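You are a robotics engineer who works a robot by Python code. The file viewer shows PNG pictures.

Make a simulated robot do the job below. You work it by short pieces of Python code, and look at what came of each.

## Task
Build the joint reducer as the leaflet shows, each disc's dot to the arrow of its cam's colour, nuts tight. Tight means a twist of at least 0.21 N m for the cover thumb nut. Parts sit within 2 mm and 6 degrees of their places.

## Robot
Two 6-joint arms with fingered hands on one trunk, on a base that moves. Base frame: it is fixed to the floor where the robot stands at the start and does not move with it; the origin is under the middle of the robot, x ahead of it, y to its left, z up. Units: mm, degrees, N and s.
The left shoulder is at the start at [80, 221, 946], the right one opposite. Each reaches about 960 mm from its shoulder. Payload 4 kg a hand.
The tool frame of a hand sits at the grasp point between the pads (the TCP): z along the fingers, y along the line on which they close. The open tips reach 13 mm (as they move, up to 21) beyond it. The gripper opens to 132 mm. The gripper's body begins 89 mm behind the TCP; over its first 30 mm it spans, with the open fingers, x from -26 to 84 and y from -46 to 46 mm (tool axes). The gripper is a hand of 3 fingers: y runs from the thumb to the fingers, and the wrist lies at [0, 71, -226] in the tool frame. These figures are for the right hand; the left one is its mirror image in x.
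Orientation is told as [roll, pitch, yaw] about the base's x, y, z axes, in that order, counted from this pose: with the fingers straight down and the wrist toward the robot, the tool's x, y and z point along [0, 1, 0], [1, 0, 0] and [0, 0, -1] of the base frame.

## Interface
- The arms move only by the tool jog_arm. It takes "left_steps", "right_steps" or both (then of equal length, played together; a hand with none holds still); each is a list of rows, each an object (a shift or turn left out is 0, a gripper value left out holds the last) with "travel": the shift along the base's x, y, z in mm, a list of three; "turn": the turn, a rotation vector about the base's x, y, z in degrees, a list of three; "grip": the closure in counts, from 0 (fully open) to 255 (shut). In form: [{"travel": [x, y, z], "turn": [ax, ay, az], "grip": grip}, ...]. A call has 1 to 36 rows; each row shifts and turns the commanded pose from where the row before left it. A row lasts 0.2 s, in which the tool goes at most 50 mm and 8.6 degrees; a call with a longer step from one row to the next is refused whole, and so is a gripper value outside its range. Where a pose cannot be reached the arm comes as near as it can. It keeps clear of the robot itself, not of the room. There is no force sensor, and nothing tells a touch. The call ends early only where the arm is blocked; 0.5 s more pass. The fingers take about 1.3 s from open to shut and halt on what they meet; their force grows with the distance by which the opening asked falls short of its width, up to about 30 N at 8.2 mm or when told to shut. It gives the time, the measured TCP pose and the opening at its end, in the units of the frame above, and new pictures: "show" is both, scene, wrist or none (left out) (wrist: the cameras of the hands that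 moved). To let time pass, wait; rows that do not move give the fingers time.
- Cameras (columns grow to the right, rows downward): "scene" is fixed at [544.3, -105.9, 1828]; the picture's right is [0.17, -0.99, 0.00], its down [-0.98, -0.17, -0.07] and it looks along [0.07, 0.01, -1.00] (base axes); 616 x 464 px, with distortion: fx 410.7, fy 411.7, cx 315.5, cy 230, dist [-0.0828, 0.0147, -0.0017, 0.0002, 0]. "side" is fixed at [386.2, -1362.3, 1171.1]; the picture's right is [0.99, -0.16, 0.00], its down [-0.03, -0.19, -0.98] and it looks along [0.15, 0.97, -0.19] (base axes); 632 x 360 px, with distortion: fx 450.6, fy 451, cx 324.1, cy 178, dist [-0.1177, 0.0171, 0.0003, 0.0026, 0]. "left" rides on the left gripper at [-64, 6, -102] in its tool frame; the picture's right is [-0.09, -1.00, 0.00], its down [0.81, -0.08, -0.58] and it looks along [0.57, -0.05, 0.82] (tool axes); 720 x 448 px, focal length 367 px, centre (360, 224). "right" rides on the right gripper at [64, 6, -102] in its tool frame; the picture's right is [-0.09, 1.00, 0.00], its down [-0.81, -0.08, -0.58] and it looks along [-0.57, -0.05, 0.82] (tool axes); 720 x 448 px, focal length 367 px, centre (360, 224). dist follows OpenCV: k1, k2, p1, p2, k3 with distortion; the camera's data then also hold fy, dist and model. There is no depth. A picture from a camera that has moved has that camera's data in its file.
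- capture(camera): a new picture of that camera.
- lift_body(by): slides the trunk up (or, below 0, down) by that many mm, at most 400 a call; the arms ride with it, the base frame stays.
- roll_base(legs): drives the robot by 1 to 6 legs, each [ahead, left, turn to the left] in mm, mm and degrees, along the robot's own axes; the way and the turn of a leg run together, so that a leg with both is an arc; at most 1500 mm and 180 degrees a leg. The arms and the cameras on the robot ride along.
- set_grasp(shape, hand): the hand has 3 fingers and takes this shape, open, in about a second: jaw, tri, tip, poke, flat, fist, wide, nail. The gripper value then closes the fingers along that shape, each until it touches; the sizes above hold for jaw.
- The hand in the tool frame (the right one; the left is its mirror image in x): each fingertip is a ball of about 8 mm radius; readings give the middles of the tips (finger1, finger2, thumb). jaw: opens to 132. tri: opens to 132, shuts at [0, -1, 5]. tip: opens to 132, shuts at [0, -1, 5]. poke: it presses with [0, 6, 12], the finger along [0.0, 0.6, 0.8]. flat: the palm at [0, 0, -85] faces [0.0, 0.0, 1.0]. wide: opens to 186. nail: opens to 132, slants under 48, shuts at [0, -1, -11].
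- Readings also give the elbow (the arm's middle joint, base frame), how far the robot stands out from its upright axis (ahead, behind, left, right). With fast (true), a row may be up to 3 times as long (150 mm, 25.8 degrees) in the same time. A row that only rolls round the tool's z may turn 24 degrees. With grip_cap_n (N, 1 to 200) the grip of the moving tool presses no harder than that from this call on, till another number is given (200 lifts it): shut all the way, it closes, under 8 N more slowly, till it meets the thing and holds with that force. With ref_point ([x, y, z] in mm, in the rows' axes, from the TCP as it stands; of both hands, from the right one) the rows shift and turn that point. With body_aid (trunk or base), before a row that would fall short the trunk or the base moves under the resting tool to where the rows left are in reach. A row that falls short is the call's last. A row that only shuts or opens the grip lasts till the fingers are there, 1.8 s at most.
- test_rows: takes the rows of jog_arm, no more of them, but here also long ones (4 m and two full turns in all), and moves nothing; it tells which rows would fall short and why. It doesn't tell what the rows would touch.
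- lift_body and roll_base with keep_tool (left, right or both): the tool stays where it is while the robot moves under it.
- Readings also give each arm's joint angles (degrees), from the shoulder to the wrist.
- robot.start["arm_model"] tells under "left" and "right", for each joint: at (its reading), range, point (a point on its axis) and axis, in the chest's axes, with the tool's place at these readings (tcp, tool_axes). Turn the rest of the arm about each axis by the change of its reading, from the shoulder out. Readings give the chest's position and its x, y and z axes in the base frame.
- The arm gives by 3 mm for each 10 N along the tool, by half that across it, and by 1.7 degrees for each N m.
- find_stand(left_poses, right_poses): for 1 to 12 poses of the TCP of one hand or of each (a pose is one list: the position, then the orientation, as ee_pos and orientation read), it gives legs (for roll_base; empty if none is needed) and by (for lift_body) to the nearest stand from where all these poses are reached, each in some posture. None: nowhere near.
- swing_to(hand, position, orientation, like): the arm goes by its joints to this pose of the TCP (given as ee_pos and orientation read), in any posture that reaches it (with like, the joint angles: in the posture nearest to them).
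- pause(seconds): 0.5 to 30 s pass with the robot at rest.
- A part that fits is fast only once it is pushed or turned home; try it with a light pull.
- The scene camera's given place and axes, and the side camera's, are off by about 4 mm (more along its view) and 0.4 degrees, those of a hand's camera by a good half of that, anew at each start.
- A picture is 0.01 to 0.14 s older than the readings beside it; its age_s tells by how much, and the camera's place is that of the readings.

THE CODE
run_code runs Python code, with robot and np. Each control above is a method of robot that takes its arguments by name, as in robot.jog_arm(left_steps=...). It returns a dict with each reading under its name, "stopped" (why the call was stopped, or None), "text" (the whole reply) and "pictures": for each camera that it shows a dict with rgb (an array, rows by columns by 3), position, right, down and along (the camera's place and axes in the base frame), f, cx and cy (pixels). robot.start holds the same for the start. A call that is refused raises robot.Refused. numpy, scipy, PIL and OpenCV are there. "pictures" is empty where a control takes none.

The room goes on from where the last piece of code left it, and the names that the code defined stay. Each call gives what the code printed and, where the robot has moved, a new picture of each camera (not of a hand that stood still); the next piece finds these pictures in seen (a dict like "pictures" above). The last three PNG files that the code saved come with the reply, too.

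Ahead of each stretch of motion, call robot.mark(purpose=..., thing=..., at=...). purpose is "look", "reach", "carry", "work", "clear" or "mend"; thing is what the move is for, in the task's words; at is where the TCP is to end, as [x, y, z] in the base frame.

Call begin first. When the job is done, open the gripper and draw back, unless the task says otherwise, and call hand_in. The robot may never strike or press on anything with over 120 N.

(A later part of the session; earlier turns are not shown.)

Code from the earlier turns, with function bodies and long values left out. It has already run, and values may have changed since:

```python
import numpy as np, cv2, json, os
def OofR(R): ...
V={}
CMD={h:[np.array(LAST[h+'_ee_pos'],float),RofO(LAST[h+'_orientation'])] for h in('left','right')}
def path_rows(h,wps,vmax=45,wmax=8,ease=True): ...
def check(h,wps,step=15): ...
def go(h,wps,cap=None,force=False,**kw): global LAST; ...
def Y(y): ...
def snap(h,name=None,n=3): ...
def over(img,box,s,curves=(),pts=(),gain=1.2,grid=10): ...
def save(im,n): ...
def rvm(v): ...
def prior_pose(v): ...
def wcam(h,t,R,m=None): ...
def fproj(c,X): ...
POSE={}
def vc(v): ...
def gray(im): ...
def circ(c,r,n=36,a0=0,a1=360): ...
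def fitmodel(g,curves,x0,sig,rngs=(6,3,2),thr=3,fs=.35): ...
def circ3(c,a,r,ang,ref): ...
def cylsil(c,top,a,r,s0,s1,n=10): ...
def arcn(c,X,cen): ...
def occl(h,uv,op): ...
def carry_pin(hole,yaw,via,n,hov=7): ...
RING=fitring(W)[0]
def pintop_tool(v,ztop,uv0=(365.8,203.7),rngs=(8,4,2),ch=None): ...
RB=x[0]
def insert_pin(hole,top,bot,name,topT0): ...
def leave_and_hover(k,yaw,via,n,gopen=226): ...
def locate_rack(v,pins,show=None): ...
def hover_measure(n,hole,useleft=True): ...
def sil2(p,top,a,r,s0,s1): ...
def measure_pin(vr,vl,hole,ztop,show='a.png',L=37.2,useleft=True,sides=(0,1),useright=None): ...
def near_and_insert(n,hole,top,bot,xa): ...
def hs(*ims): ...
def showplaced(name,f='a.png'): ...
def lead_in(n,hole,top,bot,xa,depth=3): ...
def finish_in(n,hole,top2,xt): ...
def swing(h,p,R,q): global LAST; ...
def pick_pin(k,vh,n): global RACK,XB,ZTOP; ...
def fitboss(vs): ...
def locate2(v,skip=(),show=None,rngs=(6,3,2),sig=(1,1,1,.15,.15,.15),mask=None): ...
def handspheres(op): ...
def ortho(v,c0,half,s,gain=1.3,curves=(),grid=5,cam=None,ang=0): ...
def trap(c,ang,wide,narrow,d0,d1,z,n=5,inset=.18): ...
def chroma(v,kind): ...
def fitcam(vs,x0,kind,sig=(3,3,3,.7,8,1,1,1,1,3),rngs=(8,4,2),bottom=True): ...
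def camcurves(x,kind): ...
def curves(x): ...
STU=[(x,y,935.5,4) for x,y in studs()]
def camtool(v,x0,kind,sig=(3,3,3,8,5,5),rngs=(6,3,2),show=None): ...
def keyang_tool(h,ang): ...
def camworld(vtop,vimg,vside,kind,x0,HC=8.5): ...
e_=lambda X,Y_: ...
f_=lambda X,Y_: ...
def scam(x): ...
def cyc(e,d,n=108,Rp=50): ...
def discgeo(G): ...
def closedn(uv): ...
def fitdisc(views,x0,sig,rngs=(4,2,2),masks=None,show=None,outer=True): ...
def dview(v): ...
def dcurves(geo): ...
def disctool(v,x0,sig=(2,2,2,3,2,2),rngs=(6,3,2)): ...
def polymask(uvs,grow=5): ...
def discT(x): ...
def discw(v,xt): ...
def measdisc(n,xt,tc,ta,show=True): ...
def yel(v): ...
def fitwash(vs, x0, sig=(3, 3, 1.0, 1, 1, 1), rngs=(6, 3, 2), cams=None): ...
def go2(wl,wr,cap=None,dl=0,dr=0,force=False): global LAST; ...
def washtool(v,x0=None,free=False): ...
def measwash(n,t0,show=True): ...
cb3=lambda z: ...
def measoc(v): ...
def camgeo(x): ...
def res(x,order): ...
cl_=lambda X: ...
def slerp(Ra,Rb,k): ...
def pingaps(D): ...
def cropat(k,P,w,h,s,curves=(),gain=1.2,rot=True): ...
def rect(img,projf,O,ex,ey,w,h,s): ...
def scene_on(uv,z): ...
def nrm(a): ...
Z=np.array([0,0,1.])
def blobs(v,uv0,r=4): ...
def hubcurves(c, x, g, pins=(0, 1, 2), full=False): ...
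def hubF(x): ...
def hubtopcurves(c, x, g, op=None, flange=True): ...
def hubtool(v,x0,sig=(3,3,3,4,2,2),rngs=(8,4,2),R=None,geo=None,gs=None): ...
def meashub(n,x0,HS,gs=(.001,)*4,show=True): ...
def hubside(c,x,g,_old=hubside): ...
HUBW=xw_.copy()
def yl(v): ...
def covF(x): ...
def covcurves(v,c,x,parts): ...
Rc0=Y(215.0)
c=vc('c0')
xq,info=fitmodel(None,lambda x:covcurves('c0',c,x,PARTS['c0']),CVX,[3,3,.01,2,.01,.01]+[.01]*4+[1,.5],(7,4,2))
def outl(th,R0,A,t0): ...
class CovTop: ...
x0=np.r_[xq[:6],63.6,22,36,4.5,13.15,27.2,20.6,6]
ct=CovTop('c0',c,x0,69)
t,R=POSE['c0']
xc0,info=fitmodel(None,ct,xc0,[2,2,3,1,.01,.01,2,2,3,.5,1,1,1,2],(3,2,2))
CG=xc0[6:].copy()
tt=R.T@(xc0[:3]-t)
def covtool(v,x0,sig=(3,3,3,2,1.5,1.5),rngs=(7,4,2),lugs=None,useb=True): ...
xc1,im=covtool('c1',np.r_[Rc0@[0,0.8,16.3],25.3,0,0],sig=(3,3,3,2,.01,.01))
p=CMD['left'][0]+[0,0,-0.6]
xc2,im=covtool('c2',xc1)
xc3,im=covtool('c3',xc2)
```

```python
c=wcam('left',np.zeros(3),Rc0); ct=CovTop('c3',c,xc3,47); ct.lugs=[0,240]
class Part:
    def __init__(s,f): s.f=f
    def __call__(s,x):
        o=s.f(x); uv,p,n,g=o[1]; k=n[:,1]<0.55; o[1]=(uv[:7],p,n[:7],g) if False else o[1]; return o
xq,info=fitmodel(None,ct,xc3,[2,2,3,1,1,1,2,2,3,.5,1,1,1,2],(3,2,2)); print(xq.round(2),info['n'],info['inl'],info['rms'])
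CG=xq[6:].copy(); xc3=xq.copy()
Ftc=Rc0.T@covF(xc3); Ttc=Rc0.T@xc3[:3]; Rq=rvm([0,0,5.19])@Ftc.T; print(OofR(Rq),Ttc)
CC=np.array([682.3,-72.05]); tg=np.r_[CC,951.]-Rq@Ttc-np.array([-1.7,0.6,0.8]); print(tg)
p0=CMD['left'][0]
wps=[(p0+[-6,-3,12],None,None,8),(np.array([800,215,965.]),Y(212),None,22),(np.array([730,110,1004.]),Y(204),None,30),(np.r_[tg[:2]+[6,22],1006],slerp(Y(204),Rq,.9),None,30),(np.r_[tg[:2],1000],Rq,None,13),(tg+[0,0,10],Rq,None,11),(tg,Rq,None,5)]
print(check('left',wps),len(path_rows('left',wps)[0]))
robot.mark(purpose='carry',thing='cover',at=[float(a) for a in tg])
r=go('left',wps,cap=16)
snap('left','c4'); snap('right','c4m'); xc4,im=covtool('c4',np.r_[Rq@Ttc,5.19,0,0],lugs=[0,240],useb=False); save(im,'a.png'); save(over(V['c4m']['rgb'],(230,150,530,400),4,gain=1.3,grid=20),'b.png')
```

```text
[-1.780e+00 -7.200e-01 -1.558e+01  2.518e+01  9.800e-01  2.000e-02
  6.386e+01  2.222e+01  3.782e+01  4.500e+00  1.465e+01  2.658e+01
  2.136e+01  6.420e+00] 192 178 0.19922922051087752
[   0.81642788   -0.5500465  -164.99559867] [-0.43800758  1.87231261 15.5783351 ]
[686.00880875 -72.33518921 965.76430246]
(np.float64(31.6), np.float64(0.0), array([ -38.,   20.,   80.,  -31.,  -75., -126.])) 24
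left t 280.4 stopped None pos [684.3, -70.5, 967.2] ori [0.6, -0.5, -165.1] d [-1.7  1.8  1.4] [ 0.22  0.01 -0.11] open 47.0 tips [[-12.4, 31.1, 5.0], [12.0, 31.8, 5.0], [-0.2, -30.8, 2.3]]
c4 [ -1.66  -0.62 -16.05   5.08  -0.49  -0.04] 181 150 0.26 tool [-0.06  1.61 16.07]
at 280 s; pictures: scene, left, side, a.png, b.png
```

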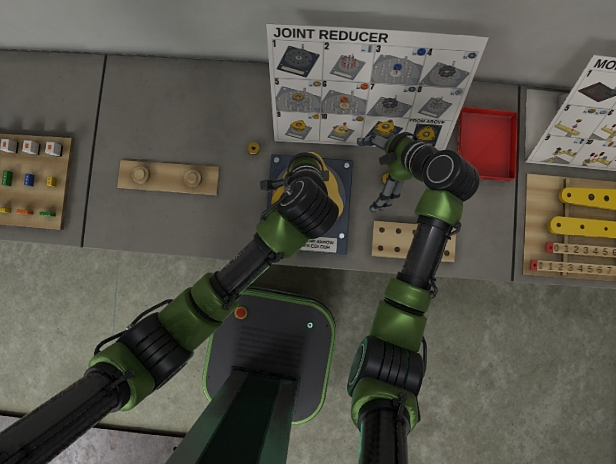

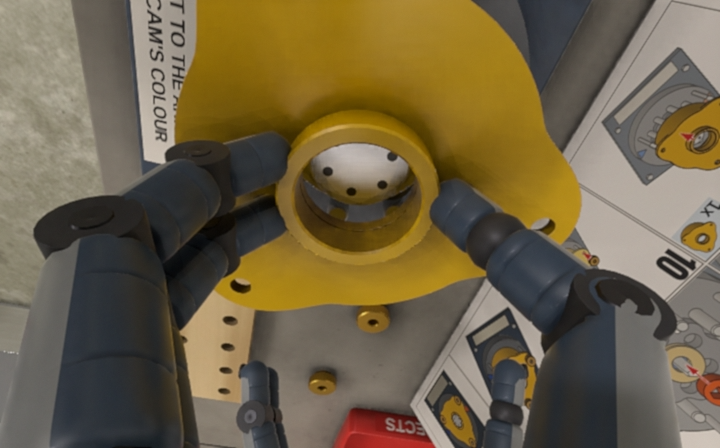

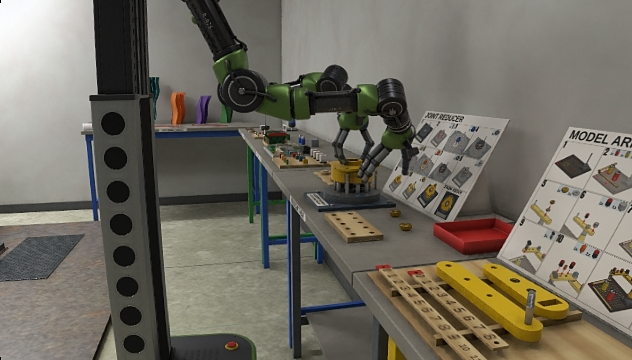

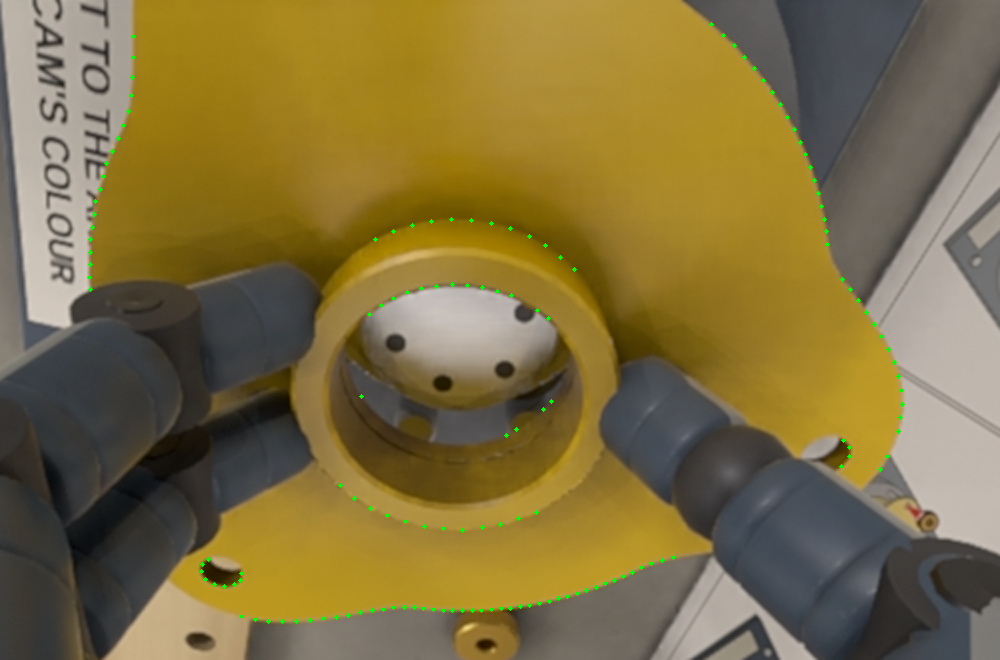

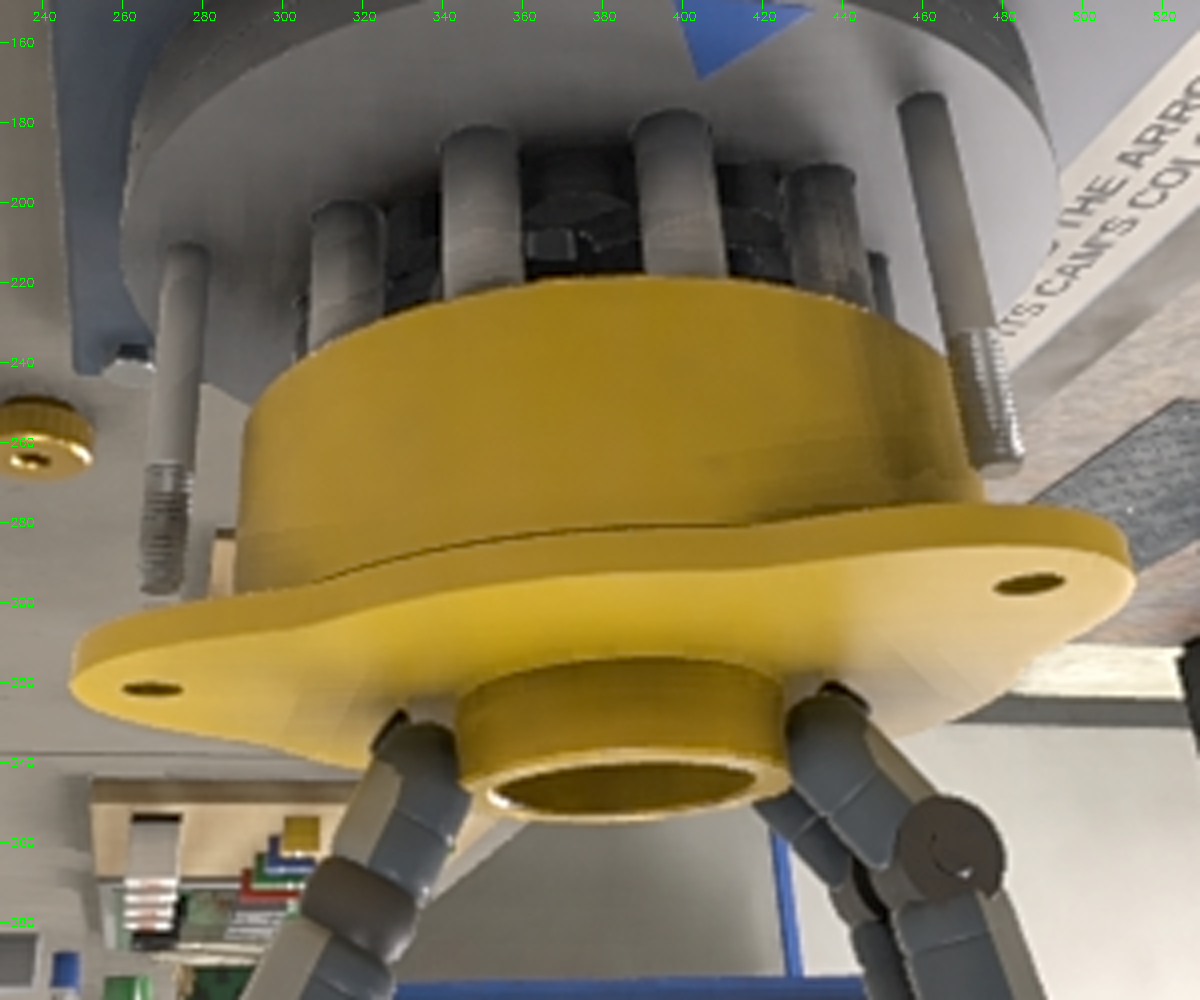

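```python
SP=[np.array([s[0],s[1],0.]) for s in STU]
def ringside(c,g,zmax):
    out=[]; d=RING[:3]-c['position']
    uv,n=arcn(c,circ3(RING[:3],Z,RB,np.linspace(-95,95,60),-d),RING[:3]); out.append((uv,0,n,g))
    for k in(0,2):
        for uv,n in cylsil(c,SP[k]+[0,0,873.4],Z,SR,4,min(38,zmax-873.4),10): out.append((uv,0,n,g))
        B=SP[k]+[0,0,873.4]; uv,n=arcn(c,circ3(B,Z,SR,np.linspace(-45,45,5),-d),B); out.append((uv,0,n,g))
    return out
locate2('c0m'); g=gray(V['c0m']['rgb']); c=vc('c0m')
def stfit(x):
    out=[]
    for j,k in enumerate((0,2)):
        P=SP[k]+[x[2*j],x[2*j+1],873.4]; d=P-c['position']
        for uv,n in cylsil(c,P,Z,x[4],4,38,10): out.append((uv,0,n,g))
        uv,n=arcn(c,circ3(P,Z,x[4],np.linspace(-45,45,5),-d),P); out.append((uv,0,n,g))
    return out
xs,info=fitmodel(None,stfit,[0,0,0,0,3.8],[.7]*4+[.5],(3,2)); print('studs',xs.round(2),info['n'],info['inl']); SR=xs[4]
def locate3(v,zmax=911):
    t,R=POSE['c0m']; g=gray(V[v]['rgb'])
    x,info=fitmodel(None,lambda x:ringside(wcam('right',t+x[:3],rvm(x[3:])@R),g,zmax),np.zeros(6),[.5,.5,.5,.07,.07,.07],(3,2)); POSE[v]=(t+x[:3],rvm(x[3:])@R); return x
d0_=locate3('c4m'); _p=POSE['c0m']; V['_c']=V['c0m']; print('self',locate3('_c').round(2),'c4m',d0_.round(2))
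def covside(c,x,g,y,Hp,Rw):
    F=covF(x); n=F[:,2]; T=x[:3]; rl,Hc,Rc_,Rb,Tp=x[9:14]; d=T-c['position']; out=[]
    for a in(0,240):
        P=T+F@[74*np.cos(np.radians(a)),74*np.sin(np.radians(a)),0]; uv=fproj(c,circ3(P,n,rl,np.arange(0,360,30),d)); out.append((uv,1,closedn(uv),g))
    B=T-n*Hp; uv,m=arcn(c,circ3(B,n,Rw,np.linspace(-68,55,30),-d),B); out.append((uv,-1,m,y))
    for uv,m in cylsil(c,T,-n,Rw,16,Hp-4,8):
        if uv[0,0]<380: out.append((uv,-1,m,y))
    for th in(np.arange(-14,40,3.),np.arange(205,235,3.)):
        r_=outl(th,*x[6:9]); X=np.c_[r_*np.cos(np.radians(th)),r_*np.sin(np.radians(th)),0*th]@F.T+T; uv,m=arcn(c,X,T)
        k=((X-c['position'])[:,:2]*np.c_[np.gradient(X[:,1]),-np.gradient(X[:,0])]).sum(1)>0
        out.append((uv[3:],-1,m[3:],y))
    B=T+n*(Hc-.7); uv,m=arcn(c,circ3(T+n*Hc,n,Rc_-.7,np.linspace(-50,50,12),d),B); out.append((uv,-1,m,y))
    uv,m=arcn(c,circ3(T,n,Rc_,np.linspace(-60,60,14),-d),T); out.append((uv,1,m,g))
    return out
def meascov(n,x0,hub=(3,4,5),show=True,gs=(.001,.001),zmax=911):
    global CW
    v=n; xt,im=covtool(v,x0,lugs=[0,240],useb=False); R0=V[v]['cmd'][1]; t,R=prior_pose(V[v]); locate3(n+'m',zmax); cR=vc(n+'m')
    gL=gray(V[v]['rgb']); gR=gray(V[n+'m']['rgb']); yR=yl(n+'m')
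    def world(z):
        R_=rvm(z[3:6])@R; Fw_=R_@R0.T@covF(xt); nn=Fw_[:,2]
        return np.r_[t+z[:3]+R_@R0.T@xt[:3],np.degrees(np.arctan2(Fw_[1,0],Fw_[0,0])),-np.degrees(nn[1]),np.degrees(nn[0]),CG],wcam('left',t+z[:3],R_)
    def cur(z):
        xw,cL=world(z); out=covside(cR,xw,gR,yR,z[6],z[7]); F=hubF(HUBW)
        for k in hub:
            a=np.radians(60*k); P=HUBW[:3]+F@[13*np.cos(a),13*np.sin(a),0]; uv=fproj(cL,circ3(P,Z,1.97,np.arange(0,360,30),np.array([1.,0,0]))); out.append((uv,1,closedn(uv),gL))
        return out
    z,info=fitmodel(None,cur,np.r_[np.zeros(6),CW],[1.2,1.2,1.2,.3,.3,.5]+list(gs),(6,3,2)); xw,cL=world(z); POSE[v]=(t+z[:3],rvm(z[3:6])@R); CW=z[6:8]
    print('dpose',z.round(2),info['n'],info['inl']); F=covF(xw)
    print('plate top',xw[:3].round(2),'vs ring',(xw[:2]-RING[:2]).round(2),'vs hub',(xw[:2]-HUBW[:2]).round(2),'angle',round(xw[3]-5.19,2),'tilt',xw[4:6].round(2),'wall bottom',round(xw[2]-CW[0],1),'plate bottom',round(xw[2]-CG[7],1))
    print('lug bottoms - studs',[((xw[:3]+F@[74*np.cos(np.radians(a)),74*np.sin(np.radians(a)),-CG[7]])-SP[k]-[0,0,935.5]).round(2).tolist() for k,a in enumerate((0,120,240))])
    if show:
        cu=cur(z); nh=len(hub)
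        save(over(V[n+'m']['rgb'],(230,150,530,370),4,[q[0] for q in cu[:len(cu)-nh]]+[q[0] for q in ringside(cR,gR,zmax)],gain=1.3,grid=0),'b.png')
        save(over(V[v]['rgb'],(200,100,590,310),3,[q[0] for q in cu[len(cu)-nh:]]+[fproj(cL,circ(SP[k]+[0,0,935.5],3.3,20,0,359)) for k in(0,2)],gain=1.3,grid=0),'a.png')
    return xt,xw
cL=wcam('left',*prior_pose(V['c4'])); F=hubF(HUBW); print([(k,fproj(cL,(HUBW[:3]+F@[13*np.cos(k*np.pi/3),13*np.sin(k*np.pi/3),0])[None]).round().tolist()) for k in range(6)])
CW=np.array([43.,63.5])
```

```text
c0m dpose [-0.7   0.98 -1.74  0.04 -0.07 -0.06] {'n': 224, 'inl': 171} 0.26 vs cmd [-0.12 -0.19 -0.9 ]
studs [ 0.19  0.12 -0.03  0.54  3.93] 50 47
self [-0.16 -0.25  0.2  -0.01 -0.01  0.01] c4m [ 0.01 -0.8  -0.08 -0.02 -0.02  0.01]
[(0, [[381.0, 190.0]]), (1, [[391.0, 162.0]]), (2, [[367.0, 139.0]]), (3, [[334.0, 148.0]]), (4, [[327.0, 177.0]]), (5, [[351.0, 197.0]])]
at 280 s; pictures: none, as the robot has not moved
```

```python
SP[0]=SP[0]+[xs[0],xs[1],0]; SP[2]=SP[2]+[xs[2],xs[3],0]
xt_,xw_=meascov('c4',xc4,hub=(0,4,5),gs=(2,1))
```

```text
c4 [ -1.66  -0.61 -16.04   5.09  -0.49  -0.04] 183 152 0.26 tool [-0.07  1.61 16.06]
dpose [ 5.300e-01 -1.960e+00  8.200e-01 -2.700e-01 -4.000e-02  3.000e-01
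  4.354e+01  6.224e+01] 144 132
plate top [682.29 -72.81 951.52] vs ring [ 0.05 -0.93] vs hub [ 0.08 -0.4 ] angle 0.1 tilt [-0.47 -0.09] wall bottom 908.0 plate bottom 945.1
lug bottoms - studs [[-0.15, -0.97, 9.66], [-0.05, -1.06, 9.03], [0.2, -1.57, 10.1]]
at 280 s; pictures: b.png, a.png
```

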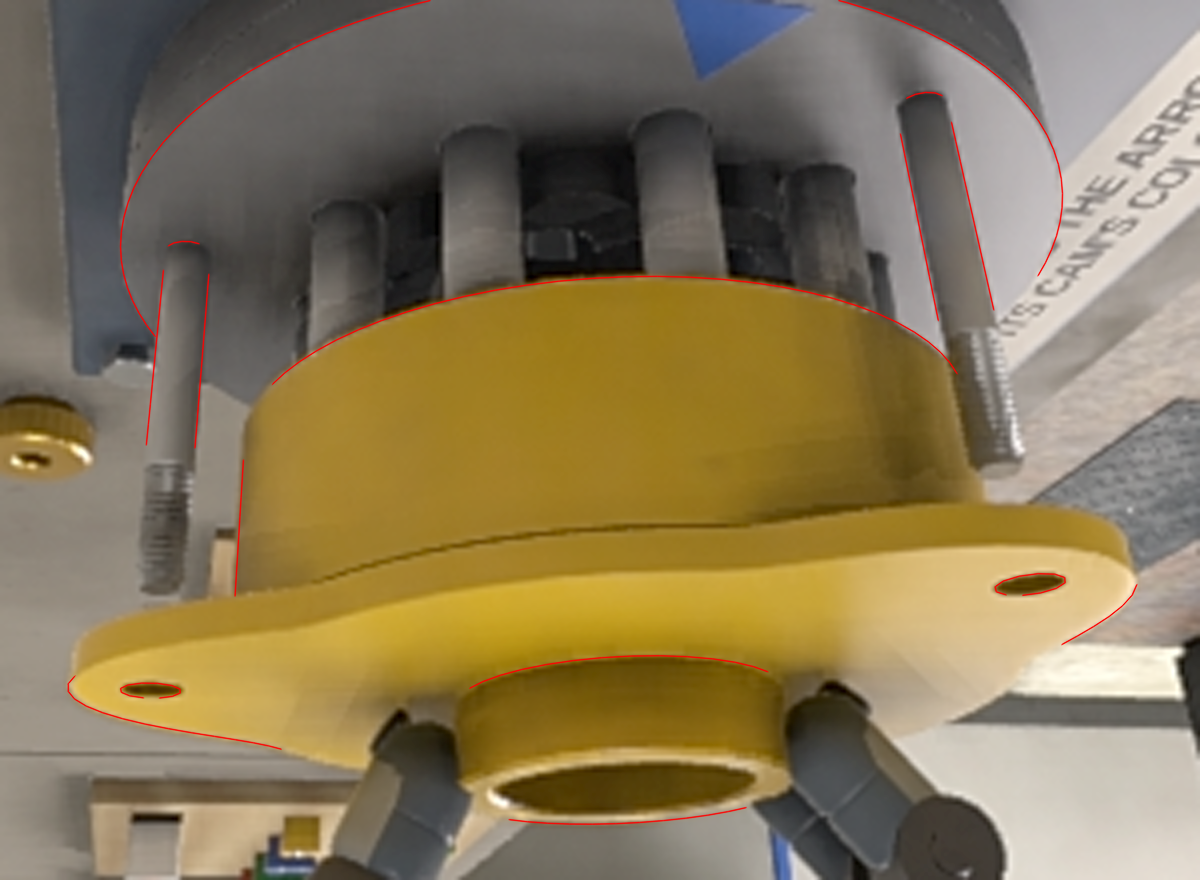

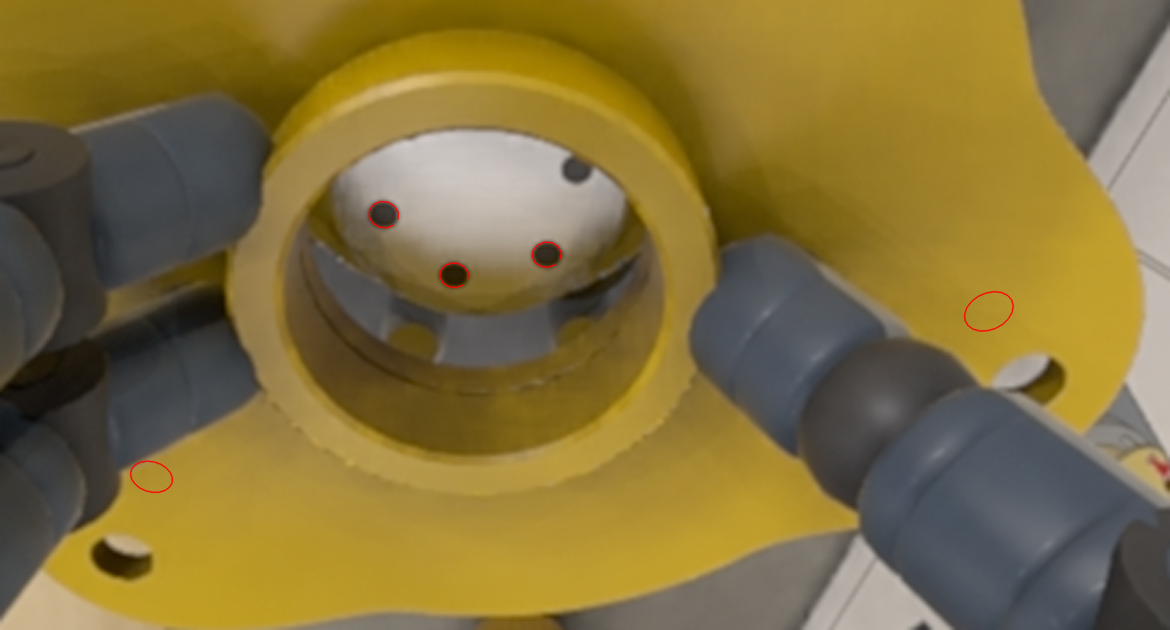

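```python
Rq2=rvm([0.4,0.05,-0.05])@Rq; p=CMD['left'][0]+[0,0.75,-8.2]
robot.mark(purpose='carry',thing='cover',at=[float(a) for a in p-[0,0,26]])
r=go('left',[(p,Rq2,None,3)],cap=16)
snap('left','c5'); snap('right','c5m'); xt_,xw_=meascov('c5',xt_,hub=(0,1,4,5),zmax=905)
```

```text
left t 281.6 stopped None pos [684.1, -70.3, 958.7] ori [0.6, -0.5, -165.1] d [-1.9  1.3  1.1] [-0.18 -0.04 -0.06] open 47.0 tips [[-12.4, 31.1, 5.0], [12.0, 31.8, 5.0], [-0.2, -30.8, 2.3]]
c5 [ -1.72  -0.5  -15.98   5.07  -0.04   0.03] 188 156 0.25 tool [-0.08  1.66 16.  ]
dpose [-4.000e-02 -1.190e+00  4.000e-01 -2.800e-01 -3.000e-02  3.500e-01
  4.354e+01  6.224e+01] 157 143
plate top [682.24 -72.55 943.3 ] vs ring [-0.01 -0.67] vs hub [ 0.03 -0.14] angle 0.14 tilt [-0.53 -0.05] wall bottom 899.8 plate bottom 936.9
lug bottoms - studs [[-0.21, -0.67, 1.38], [-0.14, -0.83, 0.79], [0.19, -1.34, 1.97]]
at 282 s; pictures: scene, left, side, b.png, a.png
```

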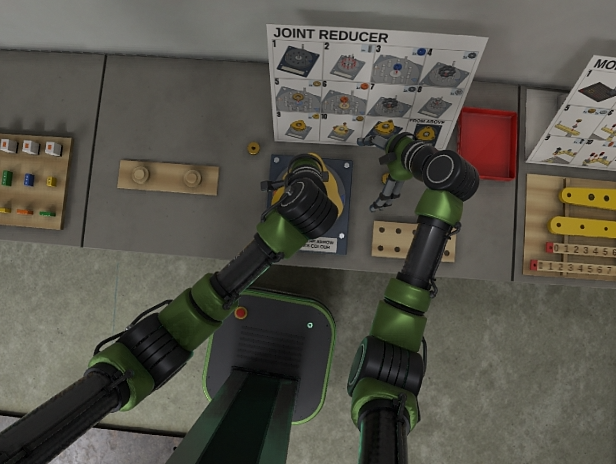

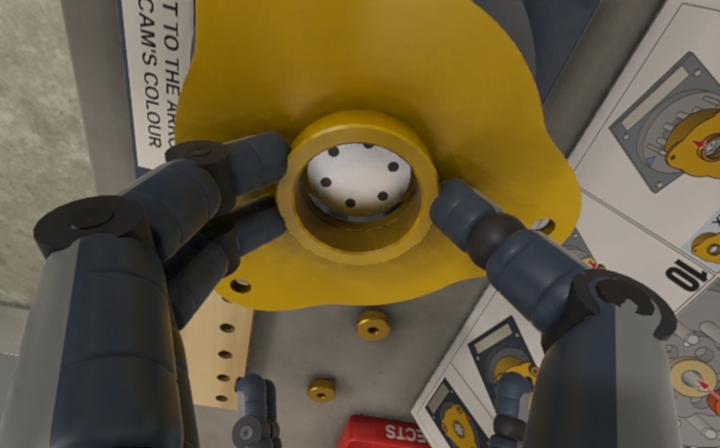

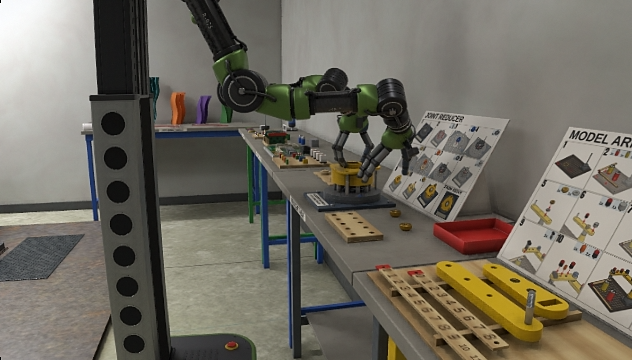

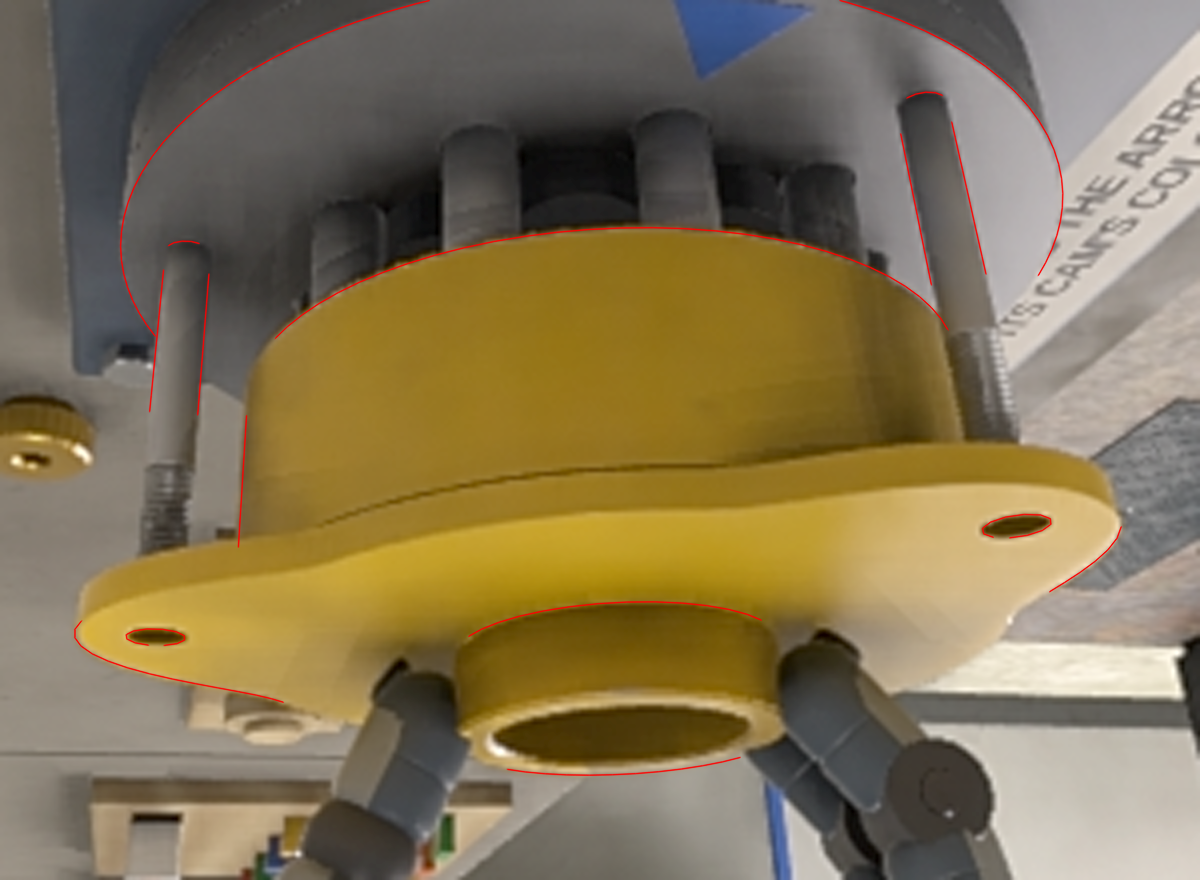

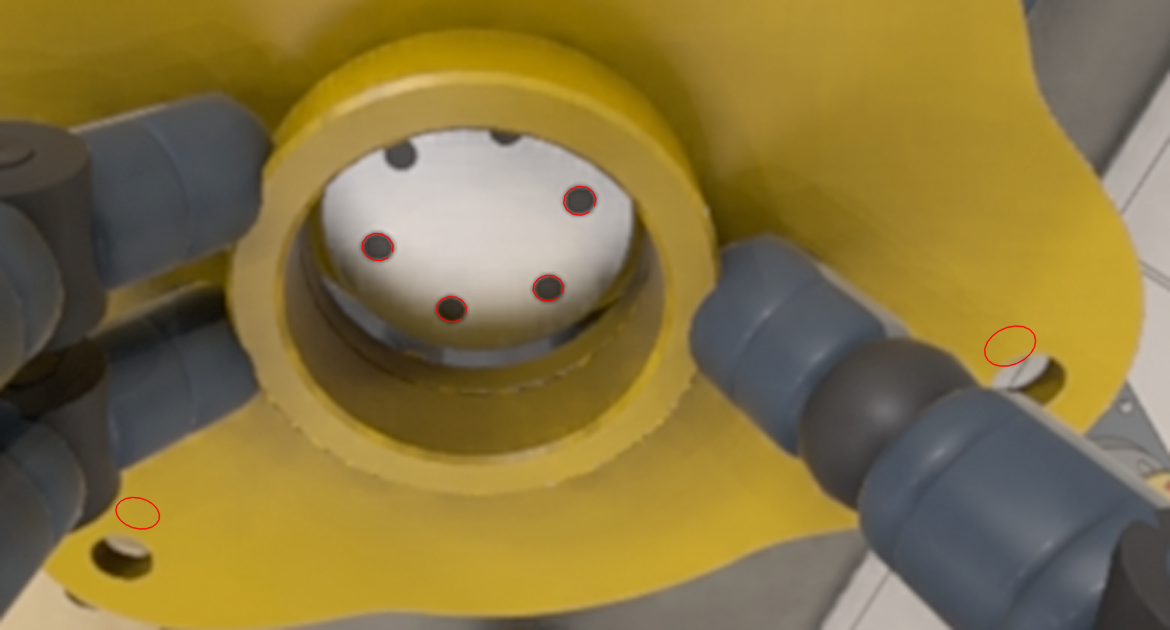

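```python
Rq3=rvm([0.25,0,-0.08])@Rq2; p=CMD['left'][0]+[0,0.6,0]
r=go('left',[(p,Rq3,None,2),(p-[0,0,5.5],Rq3,None,1.4)],cap=16,ease=False)
snap('left','c6'); snap('right','c6m'); xt_,xw_=meascov('c6',xt_,hub=(0,1,3,4,5),zmax=900)
```

```text
left t 282.9 stopped None pos [683.8, -69.0, 953.2] ori [-0.1, -0.5, -165.0] d [-2.2  2.   1.1] [0.25 0.14 0.12] open 47.2 tips [[-12.4, 31.1, 5.0], [12.0, 31.8, 5.0], [-0.2, -30.8, 2.3]]
c6 [ -1.64  -0.63 -16.     5.15  -0.75  -0.22] 182 160 0.24 tool [ 0.14  1.63 16.01]
dpose [ 4.900e-01 -1.830e+00  3.900e-01 -4.000e-01 -2.000e-02  2.200e-01
  4.354e+01  6.224e+01] 169 155
plate top [682.   -71.65 937.88] vs ring [-0.25  0.23] vs hub [-0.21  0.76] angle 0.24 tilt [-0.99 -0.09] wall bottom 894.3 plate bottom 931.5
lug bottoms - studs [[-0.46, 0.31, -4.05], [-0.49, -0.07, -5.16], [0.07, -0.54, -2.93]]
at 283 s; pictures: scene, left, side, b.png, a.png
```

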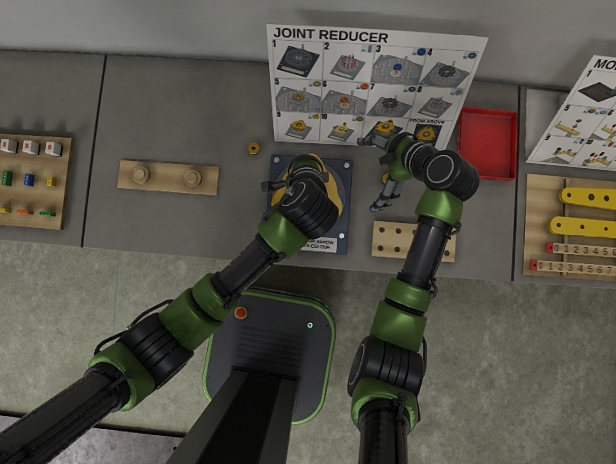

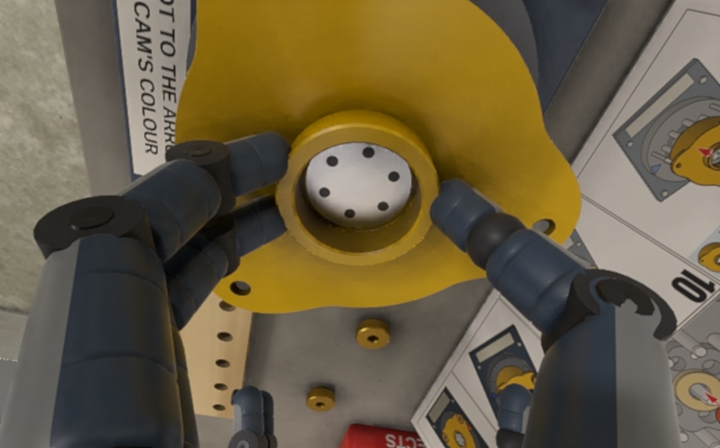

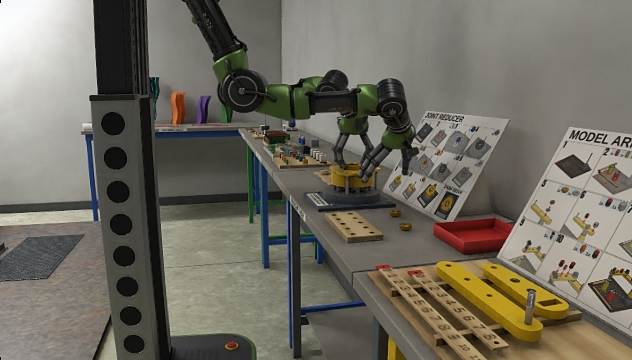

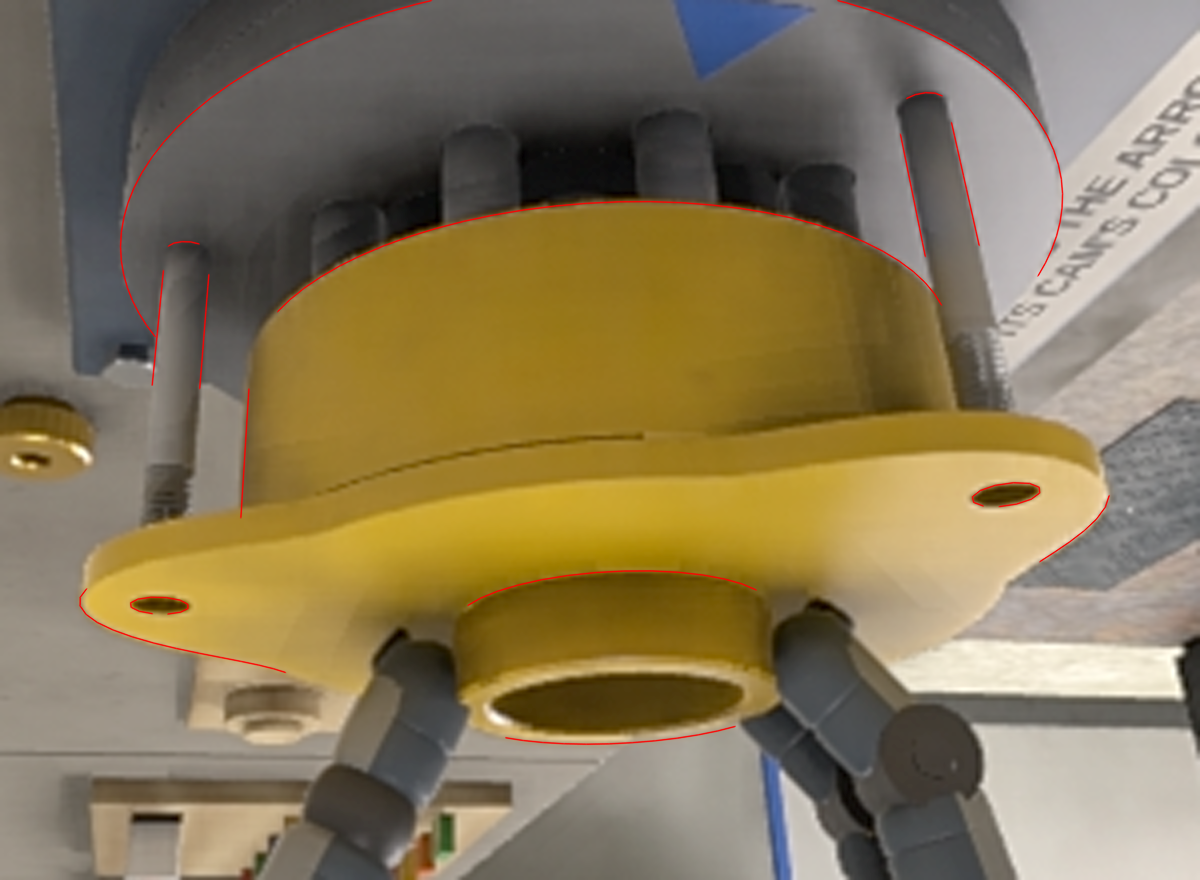

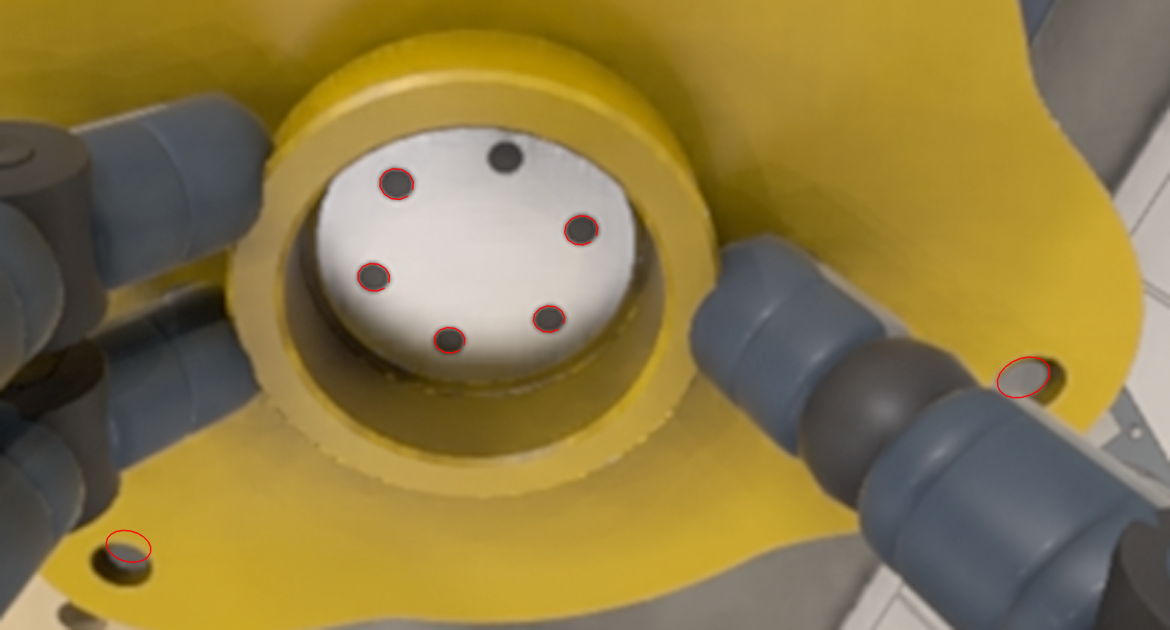

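```python
p=CMD['left'][0]+[0.1,-0.3,-21.5]
r=go('left',[(p+[0,0,5],Rq3,None,3.3),(p,Rq3,None,1.7)],cap=16,ease=False)
snap('left','c7'); snap('right','c7m')
def ringside(c,g,zmax,_old=ringside):
    if zmax>880: return _old(c,g,zmax)
    out=[]; d=RING[:3]-c['position']
    uv,n=arcn(c,circ3(RING[:3],Z,RB,np.linspace(-80,80,60),-d),RING[:3]); out.append((uv,0,n,g))
    for k in(0,2):
        for uv,n in cylsil(c,SP[k]+[0,0,873.4],Z,SR,3,22,8): out.append((uv,0,n,g))
        B=SP[k]+[0,0,873.4]; uv,n=arcn(c,circ3(B,Z,SR,np.linspace(-45,45,5),-d),B); out.append((uv,0,n,g))
    return out
xt_,xw_=meascov('c7',xt_,hub=(0,1,2,3,4,5),zmax=870)
```

```text
left t 284.9 stopped None pos [683.4, -70.7, 934.0] ori [0.2, -0.5, -165.0] d [-2.7  0.6  3.4] [-0.04  0.06  0.12] open 47.4 tips [[-12.4, 31.1, 5.0], [12.0, 31.8, 5.0], [-0.2, -30.8, 2.3]]
c7 [ -1.74  -0.8  -15.7    5.06  -1.94  -0.32] 165 148 0.25 tool [ 0.28  1.77 15.72]
dpose [ 0.55 -1.09  0.64 -0.09  0.12  0.22 43.54 62.24] 162 142
plate top [681.97 -72.12 919.39] vs ring [-0.28 -0.24] vs hub [-0.24  0.29] angle 0.14 tilt [-2.06 -0.14] wall bottom 875.9 plate bottom 913.0
lug bottoms - studs [[-0.47, -0.42, -22.6], [-0.4, -0.61, -24.81], [-0.07, -1.04, -20.2]]
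at 285 s; pictures: scene, left, side, b.png, a.png
```

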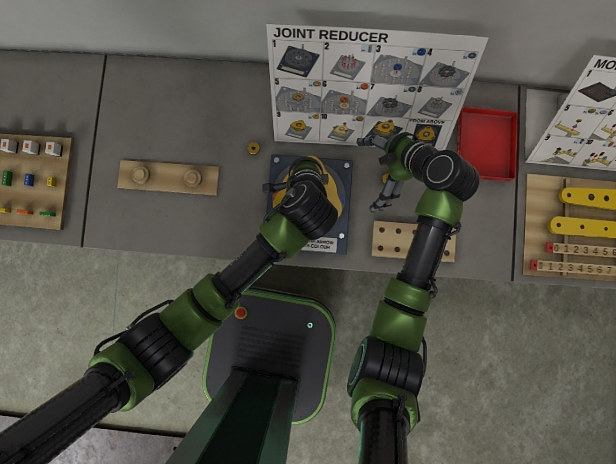

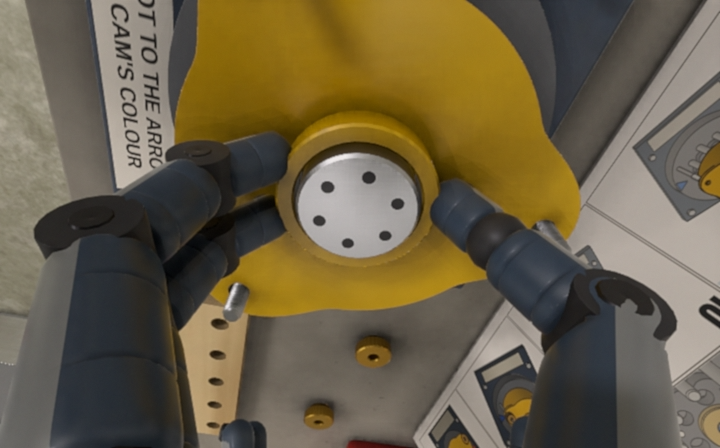

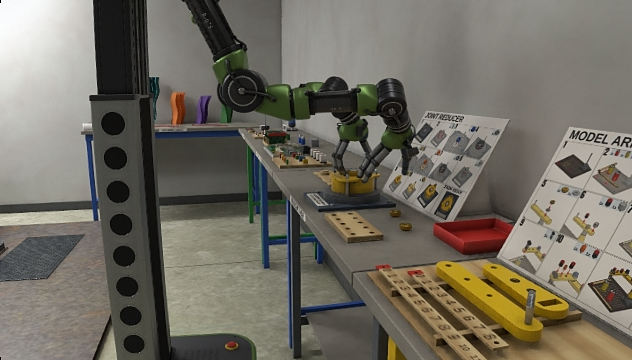

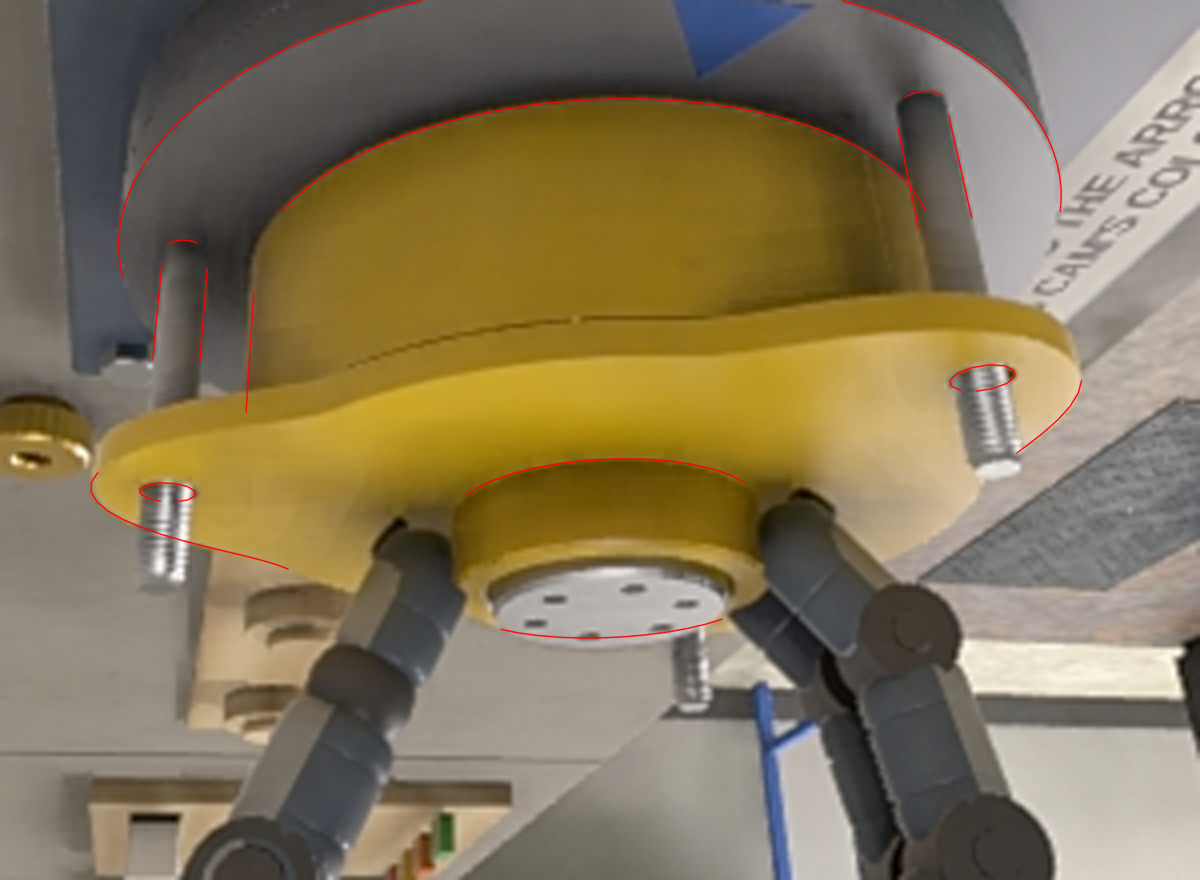

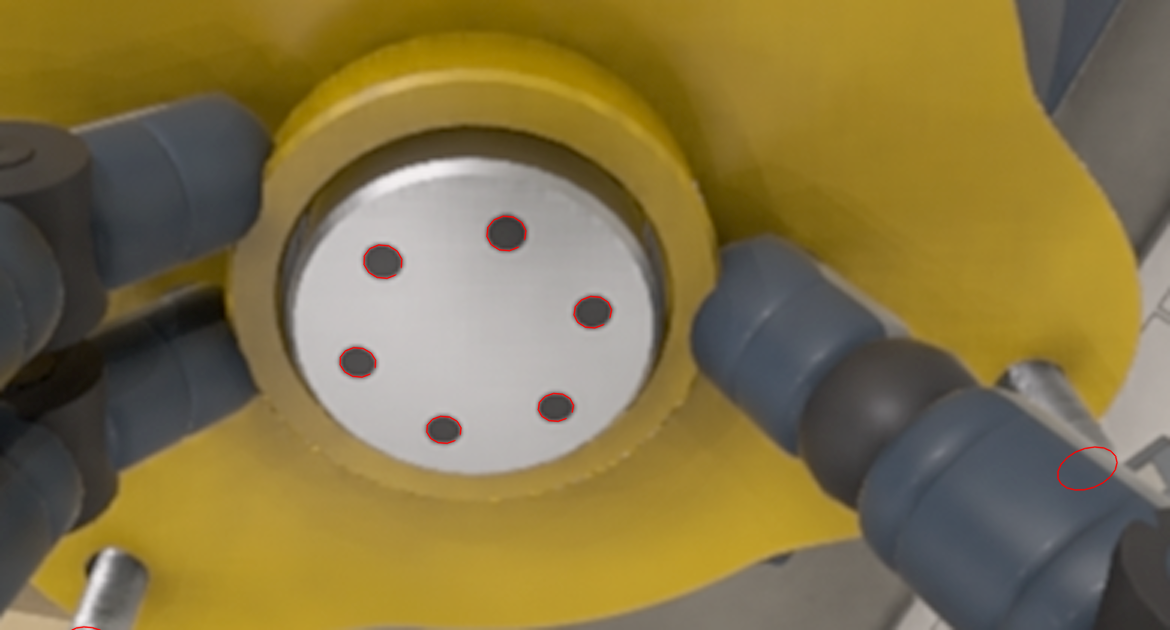

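```python
p=CMD['left'][0]
robot.mark(purpose='clear',thing='cover',at=[float(a) for a in p+[0,0,3]])
r=go('left',[(p+[0,0,3],Rq3,135,3),(p+[0,0,3],Rq3,135)])
snap('left','c8'); snap('right','c8m'); x_=xt_.copy(); x_[2]-=3; x_[4]=-0.5; xt_,xw_=meascov('c8',x_,hub=(0,1,2,3,4,5),zmax=870)
```

```text
left t 285.8 stopped None pos [683.8, -70.8, 935.1] ori [0.1, -0.5, -165.2] d [-2.3  0.5  1.5] [ 0.06  0.09 -0.08] open 59.0 tips [[-12.2, 36.2, 5.1], [12.2, 39.2, 5.4], [-0.3, -37.8, 3.9]]
c8 [ -1.77  -1.13 -17.95   5.34  -0.17  -0.21] 158 140 0.27 tool [ 0.58  1.86 17.96]
dpose [ 0.6  -0.96  0.67 -0.07  0.2   0.32 43.54 62.24] 159 141
plate top [682.14 -71.42 917.48] vs ring [-0.11  0.46] vs hub [-0.07  0.98] angle 0.4 tilt [-0.18  0.07] wall bottom 873.9 plate bottom 911.1
lug bottoms - studs [[-0.35, 0.83, -24.56], [-0.54, 0.14, -24.58], [0.39, -0.32, -24.2]]
at 286 s; pictures: scene, left, side, b.png, a.png
```

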